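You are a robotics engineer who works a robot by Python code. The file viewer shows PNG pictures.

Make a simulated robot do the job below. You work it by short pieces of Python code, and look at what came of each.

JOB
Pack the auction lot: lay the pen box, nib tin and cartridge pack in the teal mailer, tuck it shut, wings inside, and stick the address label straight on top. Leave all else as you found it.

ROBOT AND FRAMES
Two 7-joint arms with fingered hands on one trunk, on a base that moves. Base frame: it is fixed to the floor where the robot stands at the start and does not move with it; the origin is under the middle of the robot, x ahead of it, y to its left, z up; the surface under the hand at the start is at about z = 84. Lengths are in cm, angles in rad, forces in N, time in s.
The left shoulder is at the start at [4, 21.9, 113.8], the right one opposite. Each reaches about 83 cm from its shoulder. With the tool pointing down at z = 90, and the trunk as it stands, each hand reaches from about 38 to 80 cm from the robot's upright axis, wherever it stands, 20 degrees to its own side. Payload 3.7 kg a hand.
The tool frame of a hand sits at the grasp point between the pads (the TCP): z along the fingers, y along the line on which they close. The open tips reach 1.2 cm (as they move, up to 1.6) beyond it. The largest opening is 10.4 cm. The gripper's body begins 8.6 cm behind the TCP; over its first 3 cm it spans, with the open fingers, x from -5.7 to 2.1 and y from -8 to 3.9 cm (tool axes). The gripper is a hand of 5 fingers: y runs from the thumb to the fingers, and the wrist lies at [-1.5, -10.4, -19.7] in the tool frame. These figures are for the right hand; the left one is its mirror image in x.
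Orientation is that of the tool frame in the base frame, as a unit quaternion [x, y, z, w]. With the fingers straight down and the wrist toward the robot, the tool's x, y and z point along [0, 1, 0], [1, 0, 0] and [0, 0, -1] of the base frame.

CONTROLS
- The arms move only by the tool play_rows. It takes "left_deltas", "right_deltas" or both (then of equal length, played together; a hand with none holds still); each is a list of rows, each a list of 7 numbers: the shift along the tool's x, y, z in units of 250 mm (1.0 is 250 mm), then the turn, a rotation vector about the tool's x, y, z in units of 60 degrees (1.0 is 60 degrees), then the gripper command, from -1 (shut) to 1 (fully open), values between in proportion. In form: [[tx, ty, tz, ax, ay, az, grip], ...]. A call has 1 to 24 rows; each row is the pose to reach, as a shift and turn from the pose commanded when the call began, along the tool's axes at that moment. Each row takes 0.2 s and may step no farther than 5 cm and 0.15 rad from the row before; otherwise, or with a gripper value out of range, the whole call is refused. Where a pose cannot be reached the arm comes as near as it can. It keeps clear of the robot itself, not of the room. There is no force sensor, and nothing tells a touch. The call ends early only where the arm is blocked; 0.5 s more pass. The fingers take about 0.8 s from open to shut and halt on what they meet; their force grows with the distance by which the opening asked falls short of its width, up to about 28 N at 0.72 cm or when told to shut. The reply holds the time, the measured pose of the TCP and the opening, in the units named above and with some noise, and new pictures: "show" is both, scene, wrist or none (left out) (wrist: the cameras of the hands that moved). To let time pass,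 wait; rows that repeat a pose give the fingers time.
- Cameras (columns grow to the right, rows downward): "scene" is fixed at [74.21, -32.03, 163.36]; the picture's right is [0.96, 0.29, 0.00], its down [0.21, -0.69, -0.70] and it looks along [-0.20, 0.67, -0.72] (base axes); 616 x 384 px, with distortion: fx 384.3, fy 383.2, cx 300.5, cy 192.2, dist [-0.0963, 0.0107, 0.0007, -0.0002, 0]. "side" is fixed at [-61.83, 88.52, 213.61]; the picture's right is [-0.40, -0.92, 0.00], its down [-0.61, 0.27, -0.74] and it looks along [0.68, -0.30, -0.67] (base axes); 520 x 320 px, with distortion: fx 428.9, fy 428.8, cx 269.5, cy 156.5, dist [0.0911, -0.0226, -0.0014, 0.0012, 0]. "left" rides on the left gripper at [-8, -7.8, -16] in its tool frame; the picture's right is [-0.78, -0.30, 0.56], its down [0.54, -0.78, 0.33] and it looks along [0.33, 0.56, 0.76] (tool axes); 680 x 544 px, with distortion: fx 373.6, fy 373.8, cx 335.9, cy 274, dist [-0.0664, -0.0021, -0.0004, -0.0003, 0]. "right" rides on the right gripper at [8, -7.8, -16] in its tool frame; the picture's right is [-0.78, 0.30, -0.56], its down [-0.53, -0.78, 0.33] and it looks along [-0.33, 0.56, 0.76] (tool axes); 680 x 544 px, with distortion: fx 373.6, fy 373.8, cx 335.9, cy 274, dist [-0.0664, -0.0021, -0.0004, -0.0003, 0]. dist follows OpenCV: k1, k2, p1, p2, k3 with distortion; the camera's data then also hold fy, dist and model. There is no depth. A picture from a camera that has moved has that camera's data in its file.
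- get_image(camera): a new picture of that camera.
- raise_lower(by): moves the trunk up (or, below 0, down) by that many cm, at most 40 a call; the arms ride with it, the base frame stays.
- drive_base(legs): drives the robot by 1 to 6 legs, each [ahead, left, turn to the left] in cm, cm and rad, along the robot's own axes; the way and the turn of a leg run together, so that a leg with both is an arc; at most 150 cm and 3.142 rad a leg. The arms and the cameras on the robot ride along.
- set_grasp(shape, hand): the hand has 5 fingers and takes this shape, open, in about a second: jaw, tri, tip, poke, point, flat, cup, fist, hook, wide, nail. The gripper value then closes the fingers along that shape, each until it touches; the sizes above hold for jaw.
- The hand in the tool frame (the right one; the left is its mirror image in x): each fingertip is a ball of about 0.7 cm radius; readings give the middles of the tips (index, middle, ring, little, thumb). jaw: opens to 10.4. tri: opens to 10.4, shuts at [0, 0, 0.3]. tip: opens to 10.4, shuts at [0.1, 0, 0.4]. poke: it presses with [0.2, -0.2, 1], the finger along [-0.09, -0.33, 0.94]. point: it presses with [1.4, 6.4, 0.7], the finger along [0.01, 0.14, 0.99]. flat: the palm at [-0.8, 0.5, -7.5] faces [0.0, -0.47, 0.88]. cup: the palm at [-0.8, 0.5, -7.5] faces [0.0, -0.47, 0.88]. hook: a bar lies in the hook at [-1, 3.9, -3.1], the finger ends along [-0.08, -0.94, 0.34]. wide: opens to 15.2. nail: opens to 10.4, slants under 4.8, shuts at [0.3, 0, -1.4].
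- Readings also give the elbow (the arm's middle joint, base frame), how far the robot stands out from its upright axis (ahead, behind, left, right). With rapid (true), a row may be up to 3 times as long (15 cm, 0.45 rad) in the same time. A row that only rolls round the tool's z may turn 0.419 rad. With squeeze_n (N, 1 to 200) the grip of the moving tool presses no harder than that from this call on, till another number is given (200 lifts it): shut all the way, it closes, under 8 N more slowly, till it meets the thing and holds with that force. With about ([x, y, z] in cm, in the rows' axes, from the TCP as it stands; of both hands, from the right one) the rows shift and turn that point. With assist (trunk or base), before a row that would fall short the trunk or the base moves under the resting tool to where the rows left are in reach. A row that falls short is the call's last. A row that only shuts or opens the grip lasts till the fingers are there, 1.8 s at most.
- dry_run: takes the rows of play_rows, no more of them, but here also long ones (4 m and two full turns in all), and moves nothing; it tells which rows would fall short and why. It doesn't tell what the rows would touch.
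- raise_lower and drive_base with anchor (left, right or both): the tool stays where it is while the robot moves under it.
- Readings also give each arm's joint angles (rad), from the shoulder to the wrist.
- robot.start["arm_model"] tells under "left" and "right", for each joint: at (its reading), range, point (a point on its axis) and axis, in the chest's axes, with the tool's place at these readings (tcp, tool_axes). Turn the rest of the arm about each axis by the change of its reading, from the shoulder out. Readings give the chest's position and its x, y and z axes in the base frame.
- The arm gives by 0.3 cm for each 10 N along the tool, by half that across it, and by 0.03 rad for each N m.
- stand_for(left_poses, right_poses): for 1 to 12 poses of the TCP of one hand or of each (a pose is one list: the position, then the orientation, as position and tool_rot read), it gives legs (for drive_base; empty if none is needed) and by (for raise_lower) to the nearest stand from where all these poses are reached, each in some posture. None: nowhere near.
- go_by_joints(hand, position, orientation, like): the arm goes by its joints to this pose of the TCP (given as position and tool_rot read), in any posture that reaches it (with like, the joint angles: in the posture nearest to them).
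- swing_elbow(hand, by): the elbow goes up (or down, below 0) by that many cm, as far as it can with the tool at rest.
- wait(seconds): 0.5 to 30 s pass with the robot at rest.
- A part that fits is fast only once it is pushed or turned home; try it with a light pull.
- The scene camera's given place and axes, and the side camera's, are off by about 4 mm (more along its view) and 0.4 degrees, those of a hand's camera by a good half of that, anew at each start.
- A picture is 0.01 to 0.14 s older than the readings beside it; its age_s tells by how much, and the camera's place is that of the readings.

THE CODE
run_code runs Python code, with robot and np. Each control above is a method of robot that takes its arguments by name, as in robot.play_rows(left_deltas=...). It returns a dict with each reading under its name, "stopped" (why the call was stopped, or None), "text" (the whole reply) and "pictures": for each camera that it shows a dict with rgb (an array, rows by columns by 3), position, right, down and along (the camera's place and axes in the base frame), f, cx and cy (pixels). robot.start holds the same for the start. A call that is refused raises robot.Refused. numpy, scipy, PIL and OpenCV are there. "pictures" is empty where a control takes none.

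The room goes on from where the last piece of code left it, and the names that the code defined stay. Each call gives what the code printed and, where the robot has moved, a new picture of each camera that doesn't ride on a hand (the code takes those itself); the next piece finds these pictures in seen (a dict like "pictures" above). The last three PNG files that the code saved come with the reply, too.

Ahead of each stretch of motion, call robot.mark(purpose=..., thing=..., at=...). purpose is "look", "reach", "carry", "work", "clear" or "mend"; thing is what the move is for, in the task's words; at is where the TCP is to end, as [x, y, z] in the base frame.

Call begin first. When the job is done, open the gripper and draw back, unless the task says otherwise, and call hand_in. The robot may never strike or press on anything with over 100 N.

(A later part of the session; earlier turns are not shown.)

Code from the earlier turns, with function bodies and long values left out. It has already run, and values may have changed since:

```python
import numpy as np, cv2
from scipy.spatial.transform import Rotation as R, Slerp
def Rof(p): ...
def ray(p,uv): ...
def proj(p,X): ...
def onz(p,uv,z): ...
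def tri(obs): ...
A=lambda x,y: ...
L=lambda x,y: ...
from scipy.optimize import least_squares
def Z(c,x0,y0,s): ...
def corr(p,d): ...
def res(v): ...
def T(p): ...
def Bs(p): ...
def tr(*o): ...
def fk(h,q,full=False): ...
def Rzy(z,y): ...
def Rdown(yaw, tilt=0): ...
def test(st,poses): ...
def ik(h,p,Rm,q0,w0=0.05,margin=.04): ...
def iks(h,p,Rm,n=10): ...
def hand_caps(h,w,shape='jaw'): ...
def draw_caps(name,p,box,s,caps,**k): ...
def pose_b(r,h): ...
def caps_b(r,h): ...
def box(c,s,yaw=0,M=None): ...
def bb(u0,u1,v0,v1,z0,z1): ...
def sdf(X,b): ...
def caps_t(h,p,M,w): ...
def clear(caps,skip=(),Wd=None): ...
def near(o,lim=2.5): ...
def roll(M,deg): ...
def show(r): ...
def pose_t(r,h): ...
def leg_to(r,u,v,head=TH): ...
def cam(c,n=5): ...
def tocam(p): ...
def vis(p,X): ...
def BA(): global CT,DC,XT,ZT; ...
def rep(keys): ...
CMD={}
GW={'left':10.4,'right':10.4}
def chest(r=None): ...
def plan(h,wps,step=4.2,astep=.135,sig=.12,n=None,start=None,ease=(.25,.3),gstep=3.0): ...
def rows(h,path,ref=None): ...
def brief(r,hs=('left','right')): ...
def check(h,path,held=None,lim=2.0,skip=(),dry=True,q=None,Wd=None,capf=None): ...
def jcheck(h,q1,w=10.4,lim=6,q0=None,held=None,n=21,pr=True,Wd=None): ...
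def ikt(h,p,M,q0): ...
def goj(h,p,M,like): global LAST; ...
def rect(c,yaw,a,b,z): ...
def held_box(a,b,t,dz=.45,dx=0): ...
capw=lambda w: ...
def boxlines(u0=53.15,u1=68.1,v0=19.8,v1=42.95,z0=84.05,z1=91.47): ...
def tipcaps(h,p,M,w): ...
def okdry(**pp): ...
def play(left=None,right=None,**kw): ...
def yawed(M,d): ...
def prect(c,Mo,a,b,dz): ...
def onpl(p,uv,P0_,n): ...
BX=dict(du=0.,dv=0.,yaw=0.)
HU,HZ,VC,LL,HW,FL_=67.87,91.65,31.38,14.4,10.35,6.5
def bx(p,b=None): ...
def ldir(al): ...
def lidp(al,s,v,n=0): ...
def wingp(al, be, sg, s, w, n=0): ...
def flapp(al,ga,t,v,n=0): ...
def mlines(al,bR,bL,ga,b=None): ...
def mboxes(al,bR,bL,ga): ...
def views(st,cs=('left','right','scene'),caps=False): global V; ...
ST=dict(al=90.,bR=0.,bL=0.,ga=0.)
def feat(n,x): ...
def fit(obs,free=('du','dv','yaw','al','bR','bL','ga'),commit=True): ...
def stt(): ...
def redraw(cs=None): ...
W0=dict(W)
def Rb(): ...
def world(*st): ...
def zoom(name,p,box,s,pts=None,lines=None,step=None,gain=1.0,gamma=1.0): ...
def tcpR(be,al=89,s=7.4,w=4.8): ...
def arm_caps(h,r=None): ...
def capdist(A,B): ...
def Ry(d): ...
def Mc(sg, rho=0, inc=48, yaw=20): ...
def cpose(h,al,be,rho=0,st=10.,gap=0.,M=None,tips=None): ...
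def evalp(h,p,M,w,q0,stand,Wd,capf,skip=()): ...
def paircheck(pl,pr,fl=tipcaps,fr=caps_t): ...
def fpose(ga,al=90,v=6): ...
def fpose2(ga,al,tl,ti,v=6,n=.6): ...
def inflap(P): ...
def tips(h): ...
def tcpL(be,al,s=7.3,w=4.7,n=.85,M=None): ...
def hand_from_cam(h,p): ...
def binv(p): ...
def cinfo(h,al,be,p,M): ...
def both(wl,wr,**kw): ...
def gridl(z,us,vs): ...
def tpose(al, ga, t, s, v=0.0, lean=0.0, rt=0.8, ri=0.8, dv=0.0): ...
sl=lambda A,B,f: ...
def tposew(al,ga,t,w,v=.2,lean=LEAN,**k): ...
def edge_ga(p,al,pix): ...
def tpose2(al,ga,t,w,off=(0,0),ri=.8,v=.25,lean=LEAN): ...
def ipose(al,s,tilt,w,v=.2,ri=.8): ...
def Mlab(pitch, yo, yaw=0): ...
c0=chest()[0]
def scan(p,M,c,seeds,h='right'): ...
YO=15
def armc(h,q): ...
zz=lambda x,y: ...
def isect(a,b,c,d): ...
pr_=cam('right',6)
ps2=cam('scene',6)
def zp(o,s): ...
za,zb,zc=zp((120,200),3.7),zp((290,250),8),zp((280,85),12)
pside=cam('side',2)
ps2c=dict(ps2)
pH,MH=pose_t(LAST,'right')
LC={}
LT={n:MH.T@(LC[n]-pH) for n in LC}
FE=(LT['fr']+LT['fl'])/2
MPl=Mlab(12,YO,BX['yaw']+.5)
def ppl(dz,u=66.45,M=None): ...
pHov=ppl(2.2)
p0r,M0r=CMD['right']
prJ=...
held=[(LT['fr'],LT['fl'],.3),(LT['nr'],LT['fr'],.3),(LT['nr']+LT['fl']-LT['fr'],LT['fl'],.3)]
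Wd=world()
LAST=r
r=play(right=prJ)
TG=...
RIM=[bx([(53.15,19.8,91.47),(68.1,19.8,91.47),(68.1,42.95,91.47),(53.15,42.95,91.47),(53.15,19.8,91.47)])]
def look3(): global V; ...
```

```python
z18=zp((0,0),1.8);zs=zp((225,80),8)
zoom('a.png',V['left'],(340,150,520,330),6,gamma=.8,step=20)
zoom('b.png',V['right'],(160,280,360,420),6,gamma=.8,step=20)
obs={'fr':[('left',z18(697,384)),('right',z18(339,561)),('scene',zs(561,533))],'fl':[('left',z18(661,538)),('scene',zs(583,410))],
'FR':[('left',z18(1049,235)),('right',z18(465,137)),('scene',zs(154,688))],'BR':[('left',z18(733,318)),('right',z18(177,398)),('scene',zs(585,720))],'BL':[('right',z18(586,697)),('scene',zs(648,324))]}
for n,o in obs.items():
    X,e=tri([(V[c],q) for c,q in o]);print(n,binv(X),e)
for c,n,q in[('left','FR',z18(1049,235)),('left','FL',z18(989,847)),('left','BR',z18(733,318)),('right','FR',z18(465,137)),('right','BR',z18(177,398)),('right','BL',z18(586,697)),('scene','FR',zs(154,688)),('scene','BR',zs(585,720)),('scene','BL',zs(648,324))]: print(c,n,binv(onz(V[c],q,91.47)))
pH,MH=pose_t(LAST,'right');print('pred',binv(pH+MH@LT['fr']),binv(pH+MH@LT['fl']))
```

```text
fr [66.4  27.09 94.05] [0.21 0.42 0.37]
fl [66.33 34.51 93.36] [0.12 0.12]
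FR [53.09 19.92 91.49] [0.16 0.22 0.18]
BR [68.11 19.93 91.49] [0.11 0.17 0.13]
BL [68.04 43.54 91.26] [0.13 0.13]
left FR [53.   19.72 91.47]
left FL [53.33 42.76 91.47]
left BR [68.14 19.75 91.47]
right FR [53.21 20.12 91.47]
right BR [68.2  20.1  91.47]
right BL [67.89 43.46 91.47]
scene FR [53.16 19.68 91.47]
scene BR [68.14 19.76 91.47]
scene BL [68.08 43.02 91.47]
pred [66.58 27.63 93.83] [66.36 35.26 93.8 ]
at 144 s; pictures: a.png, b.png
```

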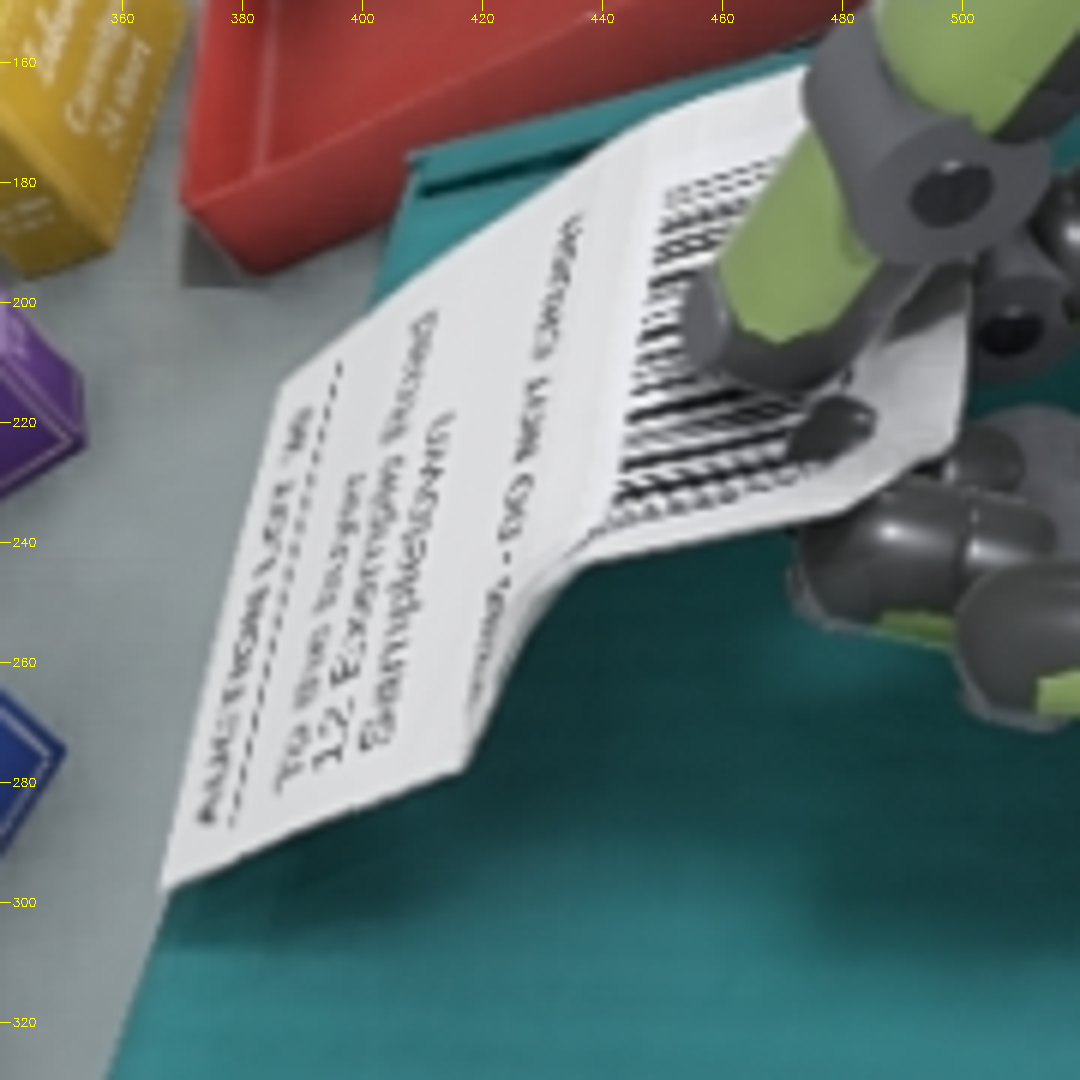

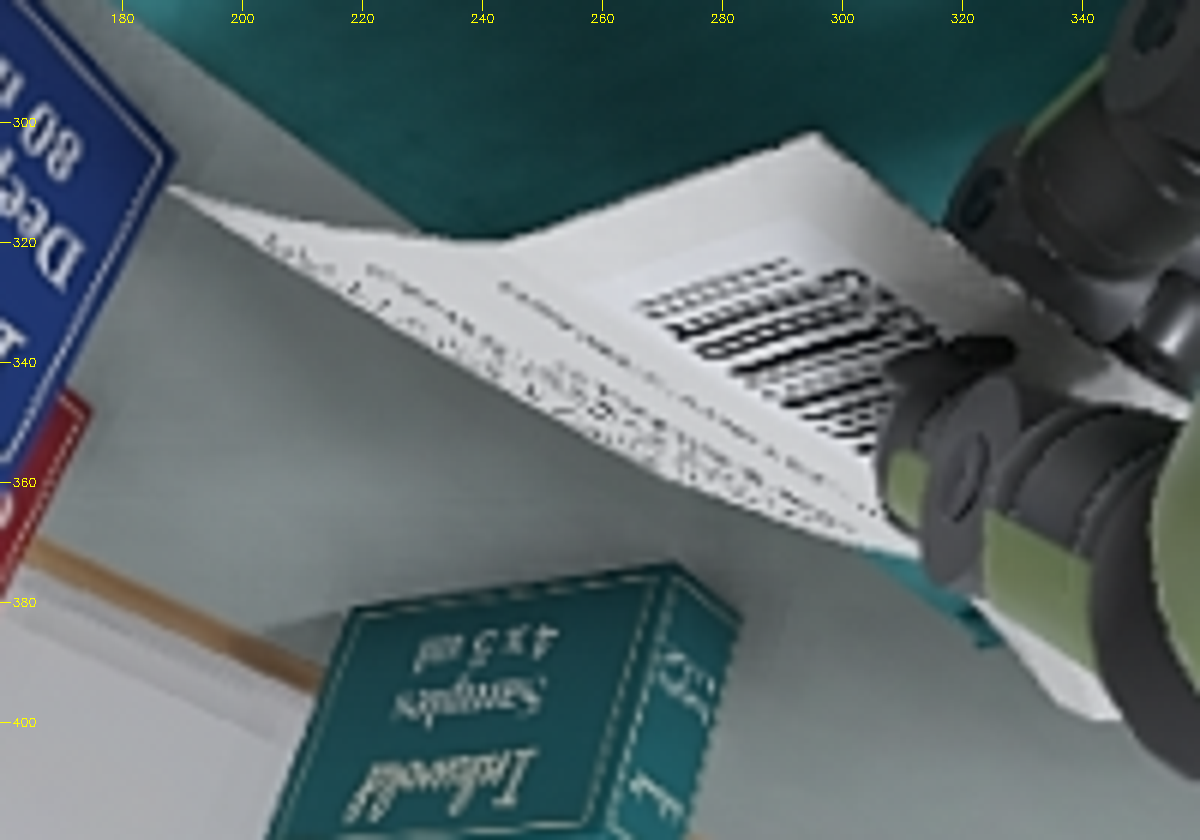

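```python
def jtips(w): return np.array([[-.6,w/2+.65,.45],[1.12,w/2+.68,.42],[2.75,w/2+.72,.05],[0,-w/2-.75,.33]])
def zlid(u): return 91.8-(67.9-u)*np.tan(np.radians(1.3))
def dab(u,v,yaw,w,h):
    # left jaw: index, middle, ring and thumb level with the lid; (u,v): TCP in the box; h: mean gap under the tips
    Tq=jtips(w)
    def f(x):
        M=Rdown(yaw,x[0])@R.from_euler('y',x[1],degrees=True).as_matrix();Q=np.array([u,v,x[2]])+Tq@M.T
        return (Q[:,2]-.7-zlid(Q[:,0])-h)*np.array([1,1,.6,1])
    x=least_squares(f,[0,0,93.]).x;M=Rdown(yaw,x[0])@R.from_euler('y',x[1],degrees=True).as_matrix()
    return (bx((u,v,x[2])),Rb()@M,w),np.array([u,v,x[2]])+Tq@M.T,x,f(x)
qL=np.array(LAST['left_joint angles']);Wd=world()
pLay,MLay=bx((56.45,VC-.42,93.75)),Mlab(20,YO,BX['yaw']+.2)
qLay,e=ikt('right',pLay,MLay,np.array(LAST['right_joint angles']));print(qLay,e,near(clear(caps_t('right',pLay,MLay,0),(),Wd),2))
cR=caps_t('right',pLay,MLay,0)+armc('right',qLay)
for yaw in(-50,-58,-66,-75):
    (p,M,w),Q,x,res=dab(63.3,VC,yaw,3.,0);print(yaw,x,res,Q[:,:2].round(1).tolist())
    q,cp=evalp('left',p,M,w,qL,c0,Wd,caps_t);print('   ',capdist(cp,cR))
```

```text
[ 1.23  0.28 -1.55  1.99 -2.5   1.6   1.66] 1.1630531803652907e-05 {'lid': (0.4, 'f0'), 'front': (0.5, 'f0'), 'flap': (0.6, 'f0')}
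-50 [ 2.22 -4.45 92.78] [ 0.04 -0.09  0.08  0.  ] [[64.2, 29.3], [65.5, 30.4], [66.8, 31.4], [61.8, 33.1]]
   left [61.7  31.33 92.78] e 0.0 [ 1.6   0.44 -1.88  1.44  1.86 -0.61 -0.2 ] elb [ 41.88  64.92 120.15] {'lid': (-0.3, 'f1'), 'back': (0.6, 'f2')}
    (3.6, 'th', 'th')
-58 [ 2.07 -4.34 92.78] [ 0.04 -0.09  0.08  0.  ] [[63.9, 29.2], [65.4, 30.1], [66.8, 30.9], [62.1, 33.3]]
   left [61.7  31.33 92.78] e 0.0 [ 1.55  0.43 -1.8   1.36  1.98 -0.72 -0.47] elb [ 42.05  64.45 118.78] {'lid': (-0.3, 'f1'), 'back': (0.6, 'f2')}
    (4.0, 'th', 'th')
-66 [ 1.91 -4.26 92.78] [ 0.04 -0.09  0.08  0.  ] [[63.6, 29.1], [65.2, 29.8], [66.7, 30.5], [62.4, 33.4]]
   left [61.7  31.33 92.78] e 0.0 [ 1.51  0.4  -1.73  1.27  2.06 -0.84 -0.69] elb [ 42.32  63.56 117.66] {'lid': (-0.3, 'f1'), 'back': (0.7, 'f2')}
    (4.3, 'th', 'th')
-75 [ 1.72 -4.19 92.78] [ 0.04 -0.09  0.08  0.  ] [[63.2, 29.1], [64.9, 29.5], [66.5, 29.9], [62.7, 33.5]]
   left [61.7  31.33 92.78] e 0.0 [ 1.48  0.35 -1.68  1.16  2.12 -0.98 -0.9 ] elb [ 42.73  62.1  116.81] {'lid': (-0.3, 'f1'), 'back': (0.8, 'f2')}
    (4.7, 'th', 'th')
at 144 s; pictures: none, as the robot has not moved
```

```python
pT=ppl(0)+Rb()@[.05,.25,0];print(binv(pT))
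prK=plan('right',[(pT+[0,0,.5],MPl,0.,.3),(pT+Rb()@[-.05,0,-.15],sl(MPl,MLay,.2),0.,.2),(pLay,MLay,0.,.35)],sig=.06)
YD=-62
hov=dab(62.7,VC,YD,3.,3.2)[0]
plK=plan('left',[(hov[0]+Rb()@[0,3,2],sl(CMD['left'][1],hov[1],.7),5.),hov+(.6,)],sig=.12,n=len(prK))
print(len(prK),[binv(p).round(2).tolist() for p,M,w in prK]);paircheck(plK,prK,fl=caps_t)
print([round(min((p+jtips(w)@M.T)[:,2]),1) for p,M,w in plK])
r=play(left=plK,right=prK)
look3()
```

```text
[56.74 30.99 94.7 ]
7 [[56.71, 30.8, 96.54], [56.73, 30.94, 95.53], [56.71, 30.99, 94.78], [56.63, 30.99, 94.36], [56.54, 30.97, 94.04], [56.47, 30.96, 93.82], [56.45, 30.96, 93.75]]
pair [6.8, 6.3, 5.7, 5.1, 4.2, 3.8, 3.7]
[np.float64(97.2), np.float64(97.3), np.float64(97.3), np.float64(96.9), np.float64(96.2), np.float64(95.7), np.float64(95.5)]
t 147.5 stopped: None
left [61.24 31.54 95.8 ] err [ 0.13  0.08 -0.16] rot err [-0.34  0.19  0.21] w 3.08 elbow [ 41.65  65.24 119.  ] q [1.578, 0.44, -1.726, 1.374, 1.997, -0.827, -0.513]
   tips [[61.18, 29.53, 95.62], [62.91, 29.82, 95.51], [64.45, 30.05, 95.59], [66.04, 30.38, 96.79], [60.6, 33.16, 95.6]]
right [54.91 32.29 93.73] err [-0.   -0.04 -0.02] rot err [ 0.21 -0.16 -0.3 ] w 0.0 elbow [ 41.74   2.58 109.28] q [1.225, 0.29, -1.55, 2.007, -2.501, 1.602, 1.663]
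   tips [[55.24, 31.79, 93.37], [55.03, 33.54, 93.38], [54.83, 35.02, 94.01], [53.5, 36.35, 94.29], [55.43, 32.23, 94.42]]
at 147 s; pictures: scene, side, a.png, b.png, c.png
```

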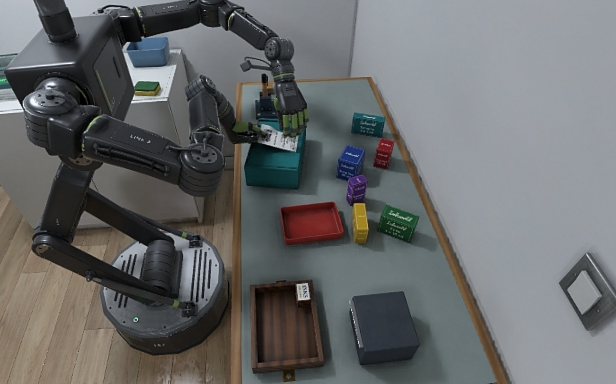

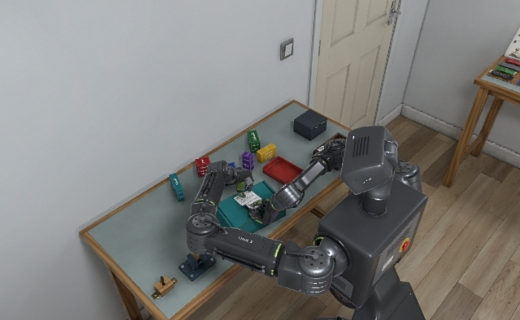

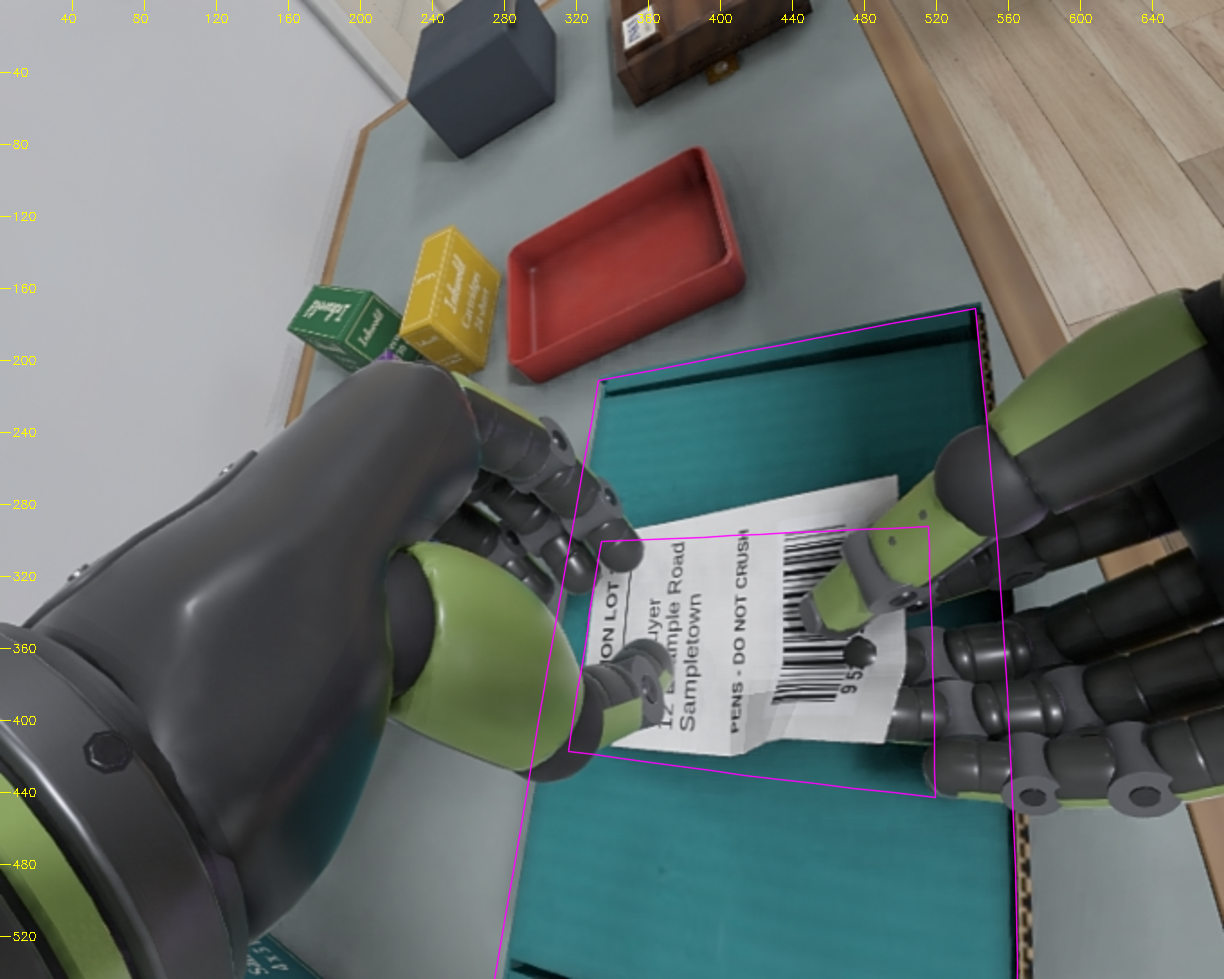

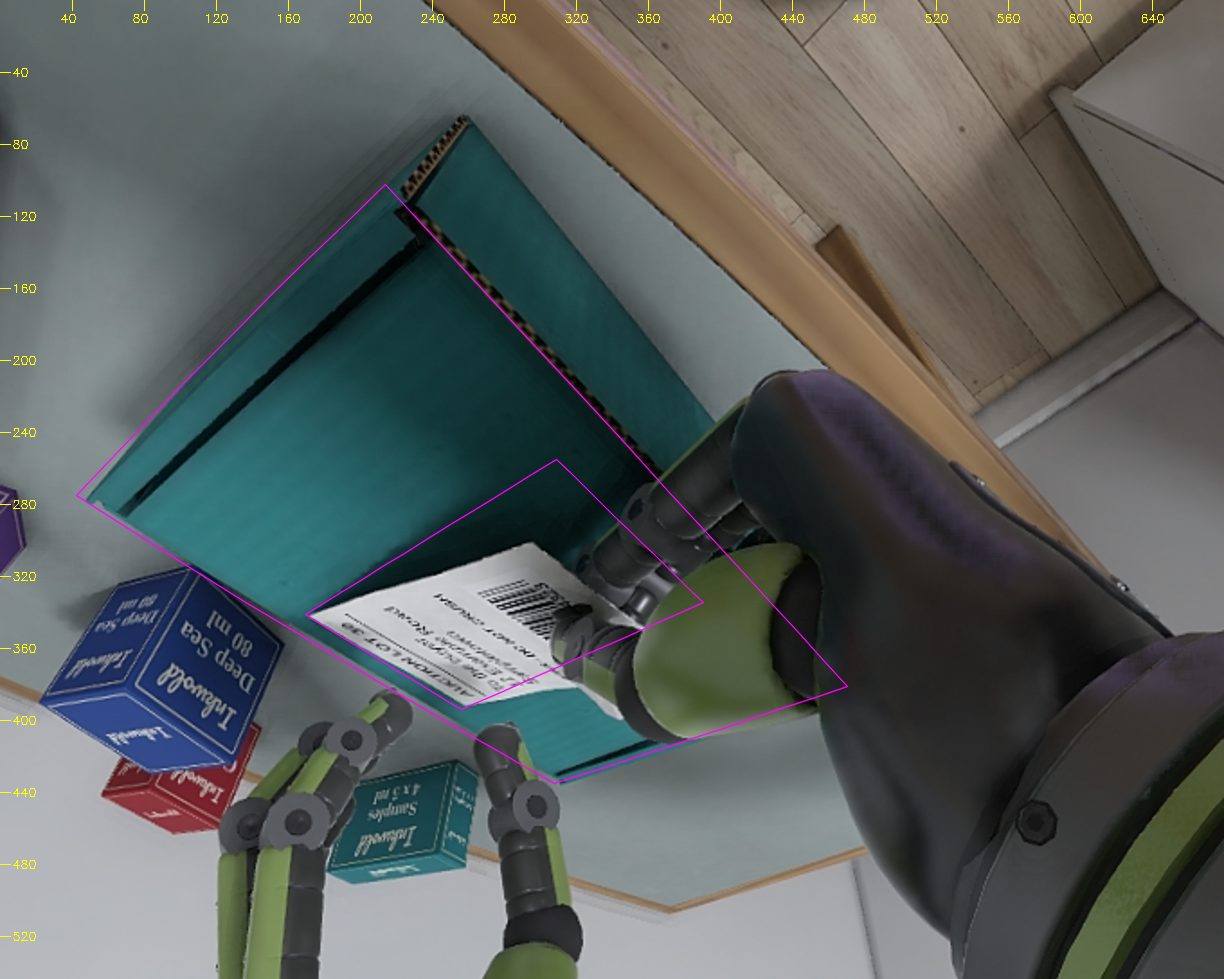

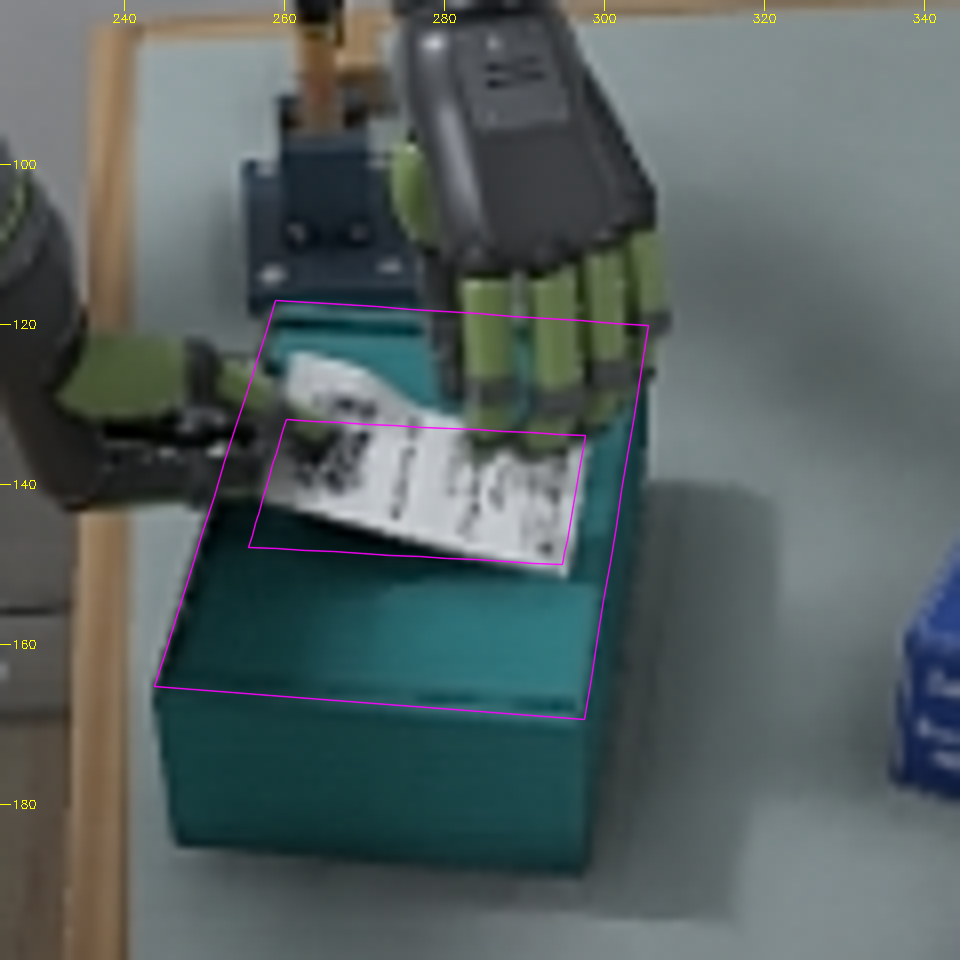

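```python
zoom('a.png',V['right'],(30,260,330,450),4,gamma=.8,step=20)
for c,pts in(('right',[z18(310,614),z18(466,707)]),('scene',[zs(567,577),zs(590,447)])):
    Q=[binv(onz(V[c],q,91.75)) for q in pts];d=Q[1]-Q[0];print(c,Q,np.degrees(np.arctan2(-d[0],d[1])),np.linalg.norm(d))
Q=[binv(onz(V['right'],q,91.5)) for q in(z18(85,499),z18(562,786))];d=Q[1]-Q[0];print('back edge',Q,np.degrees(np.arctan2(-d[0],d[1])))
X,e=tri([(V['left'],z18(896,475)),(V['right'],z18(534,542))]);print('near right',binv(X),e)
X,e=tri([(V['left'],z18(886,742)),(V['scene'],zs(291,352))]);print('near left',binv(X),e)
```

```text
right [array([66.32, 27.67, 91.75]), array([66.15, 35.18, 91.75])] 1.2822236491480945 7.511826474364712
scene [array([66.7 , 26.89, 91.75]), array([66.7 , 34.51, 91.75])] 0.03961605861805087 7.624732047047203
back edge [array([67.94, 20.06, 91.5 ]), array([67.94, 43.4 , 91.5 ])] 0.005669243311157997
near right [55.31 27.37 94.68] [0.1 0.1]
near left [55.59 34.25 95.39] [0. 0.]
at 147 s; pictures: a.png
```

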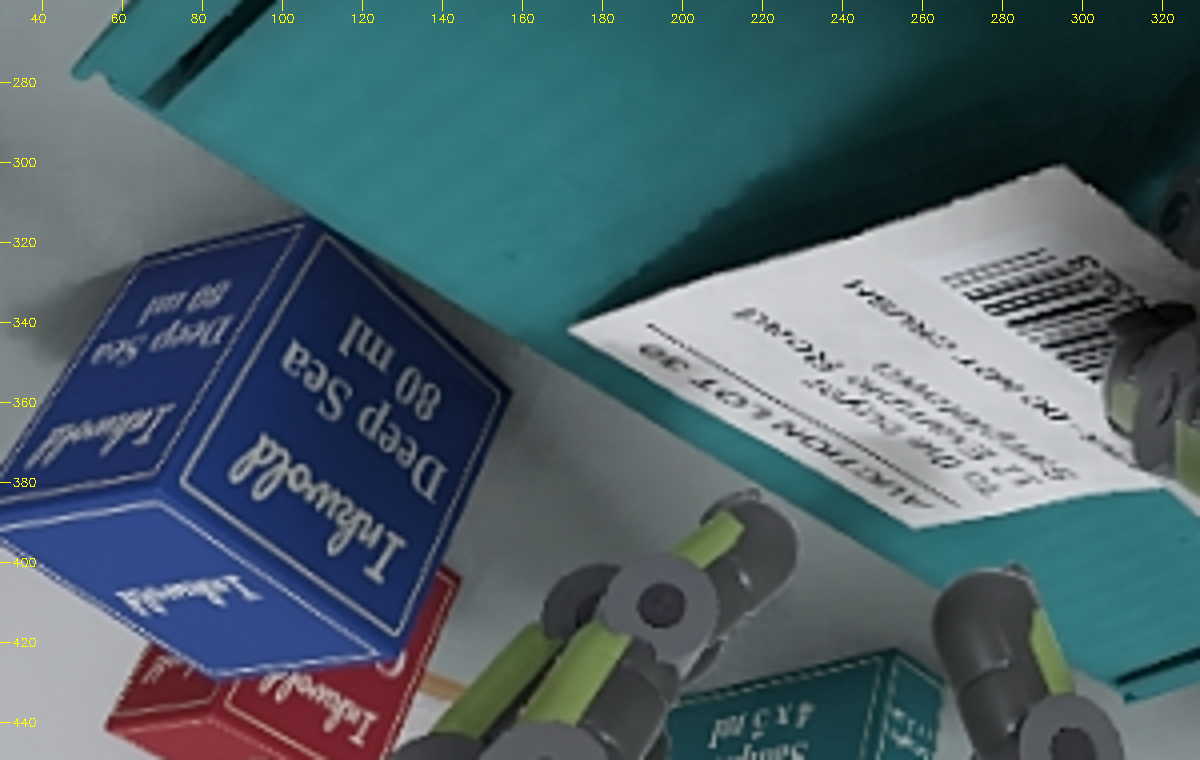

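```python
def zlid(u): return 91.57-(67.9-u)*np.tan(np.radians(1.3))
d0=dab(62.7,VC,YD,3.,-.35)[0];d1=dab(62.7,VC,YD,3.,.6)[0]
plL=plan('left',[d1+(.45,),d0+(.15,)],sig=.1);print(len(plL),[binv(p)[2].round(2) for p,M,w in plL])
robot.mark(purpose='work',thing='address label',at=Bs(d0[0]).tolist())
r=play(left=plL)
print([binv(t).round(2).tolist() for t in tips('left')])
pO=pLay+Rb()@[-.3,0,.75];pOut=pLay+Rb()@[-6,-1.5,1.6]
prL=[(pLay+Rb()@[-.1,0,.35],MLay,.8),(pO,MLay,1.6)]
prL+=plan('right',[(pOut,MLay,1.6,.5)],start=(pO,MLay,1.6))
check('right',prL,lim=2,Wd=world());paircheck([d0],prL,fl=caps_t)
look3()
```

```text
5 [np.float64(95.39), np.float64(93.8), np.float64(92.76), np.float64(92.33), np.float64(92.18)]
t 149.0 stopped: None
left [61.17 31.59 92.93] err [0.06 0.14 0.75] rot err [-0.23  0.18  0.32] w 2.98 elbow [ 41.73  64.44 118.07] q [1.522, 0.422, -1.745, 1.342, 1.983, -0.784, -0.548]
   tips [[61.19, 29.37, 92.61], [62.84, 29.84, 92.52], [64.37, 30.11, 92.72], [65.97, 30.44, 93.92], [60.42, 33.71, 92.59]]
[[63.21, 29.36, 92.61], [64.72, 30.16, 92.52], [66.17, 30.73, 92.72], [67.66, 31.38, 93.92], [61.56, 33.45, 92.59]]
right 7 rows; ik err 0.0 q end [ 1.21  0.25 -1.57  2.18 -2.51  1.77  1.8 ] elbow [ 41.59   3.44 108.71] 
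   near {'lid': (0.4, 'f0', 0), 'front': (0.5, 'f0', 0), 'flap': (0.6, 'f0', 0)}
   dry: every row is in reach
pair [3.5, 3.3, 3.9, 5.4, 7.2, 8.5, 8.9]
at 149 s; pictures: scene, side, a.png, b.png, c.png
```

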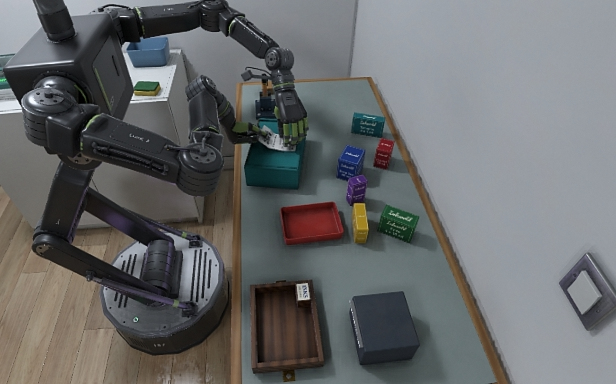

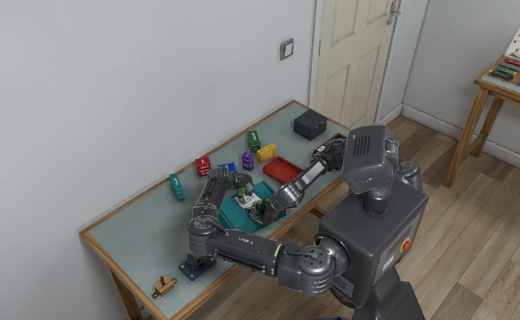

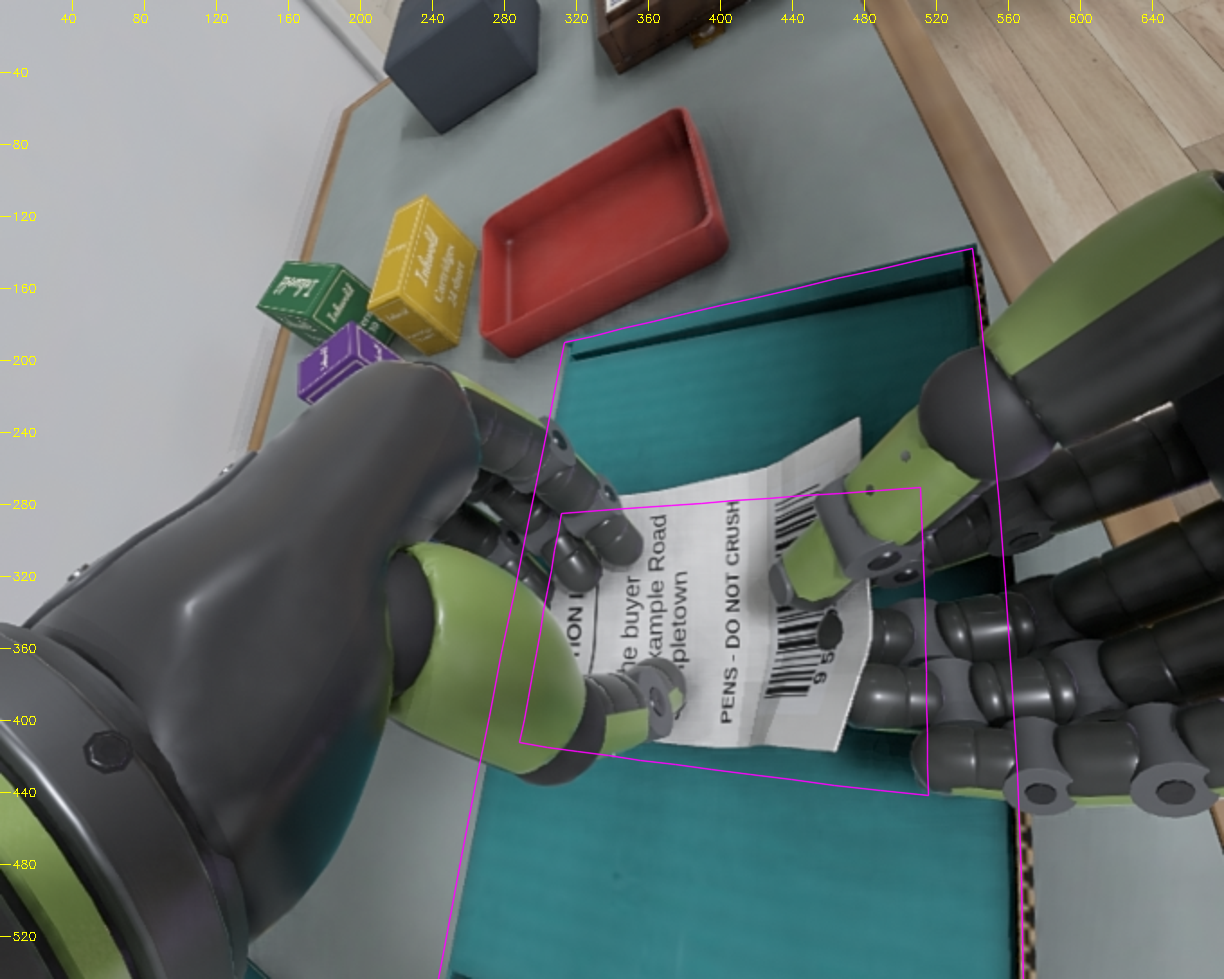

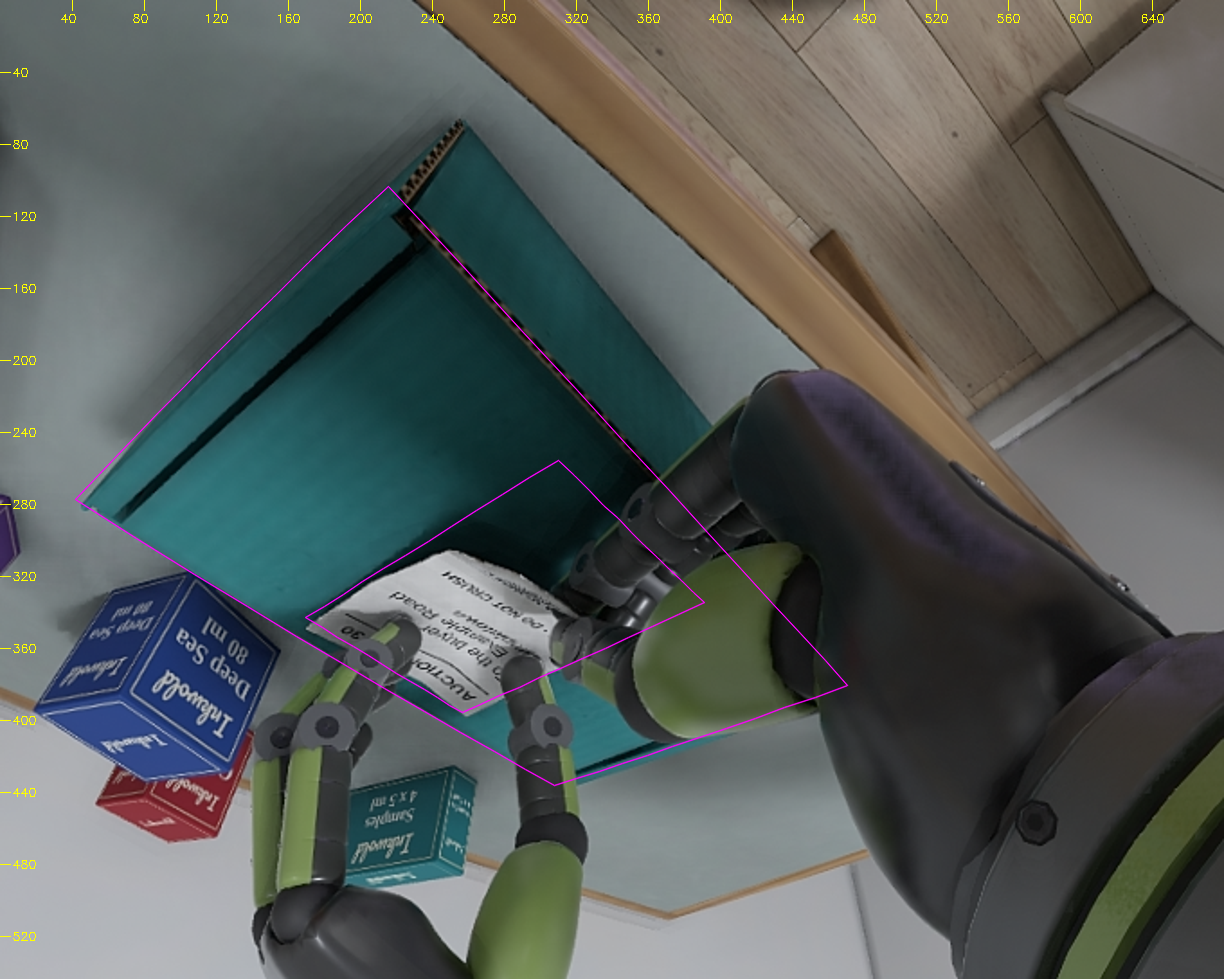

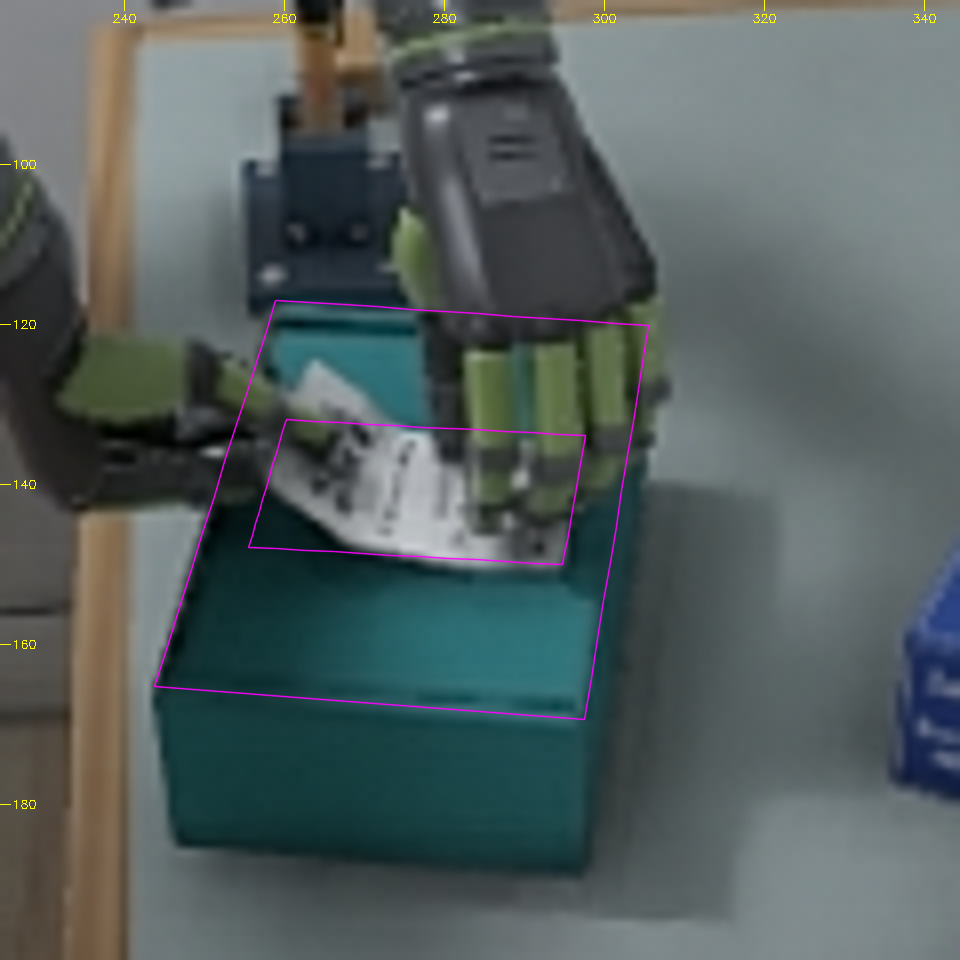

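```python
robot.mark(purpose='clear',thing='address label',at=Bs(pOut).tolist())
e0=(d0[0]+[0,0,.35],d0[1],d0[2])
r=play(left=[(d0[0]+[0,0,.2],d0[1],d0[2]),e0],right=prL)
print([binv(t).round(2).tolist() for t in tips('left')])
look3()
```

```text
t 151.6 stopped: None
left [61.33 31.56 92.64] err [0.22 0.1  0.11] rot err [-0.49 -0.26  0.23] w 2.89 elbow [ 41.67  64.48 117.61] q [1.518, 0.428, -1.744, 1.349, 1.977, -0.775, -0.55]
   tips [[61.35, 29.34, 92.33], [62.95, 29.75, 92.23], [64.53, 30.07, 92.46], [66.12, 30.4, 93.67], [60.73, 33.75, 92.25]]
right [48.76 32.   95.35] err [ 0.03 -0.1   0.  ] rot err [ 0.19 -0.1  -0.11] w 1.73 elbow [ 41.97   3.82 110.83] q [1.293, 0.257, -1.639, 2.194, -2.459, 1.717, 1.874]
   tips [[48.69, 31.61, 93.79], [48.63, 33.19, 93.95], [48.15, 34.74, 94.11], [46.84, 36.26, 94.42], [49.64, 31.95, 96.79]]
[[63.37, 29.36, 92.33], [64.85, 30.09, 92.23], [66.33, 30.73, 92.46], [67.81, 31.38, 93.67], [61.85, 33.55, 92.25]]
at 152 s; pictures: scene, side, a.png, b.png, c.png
```

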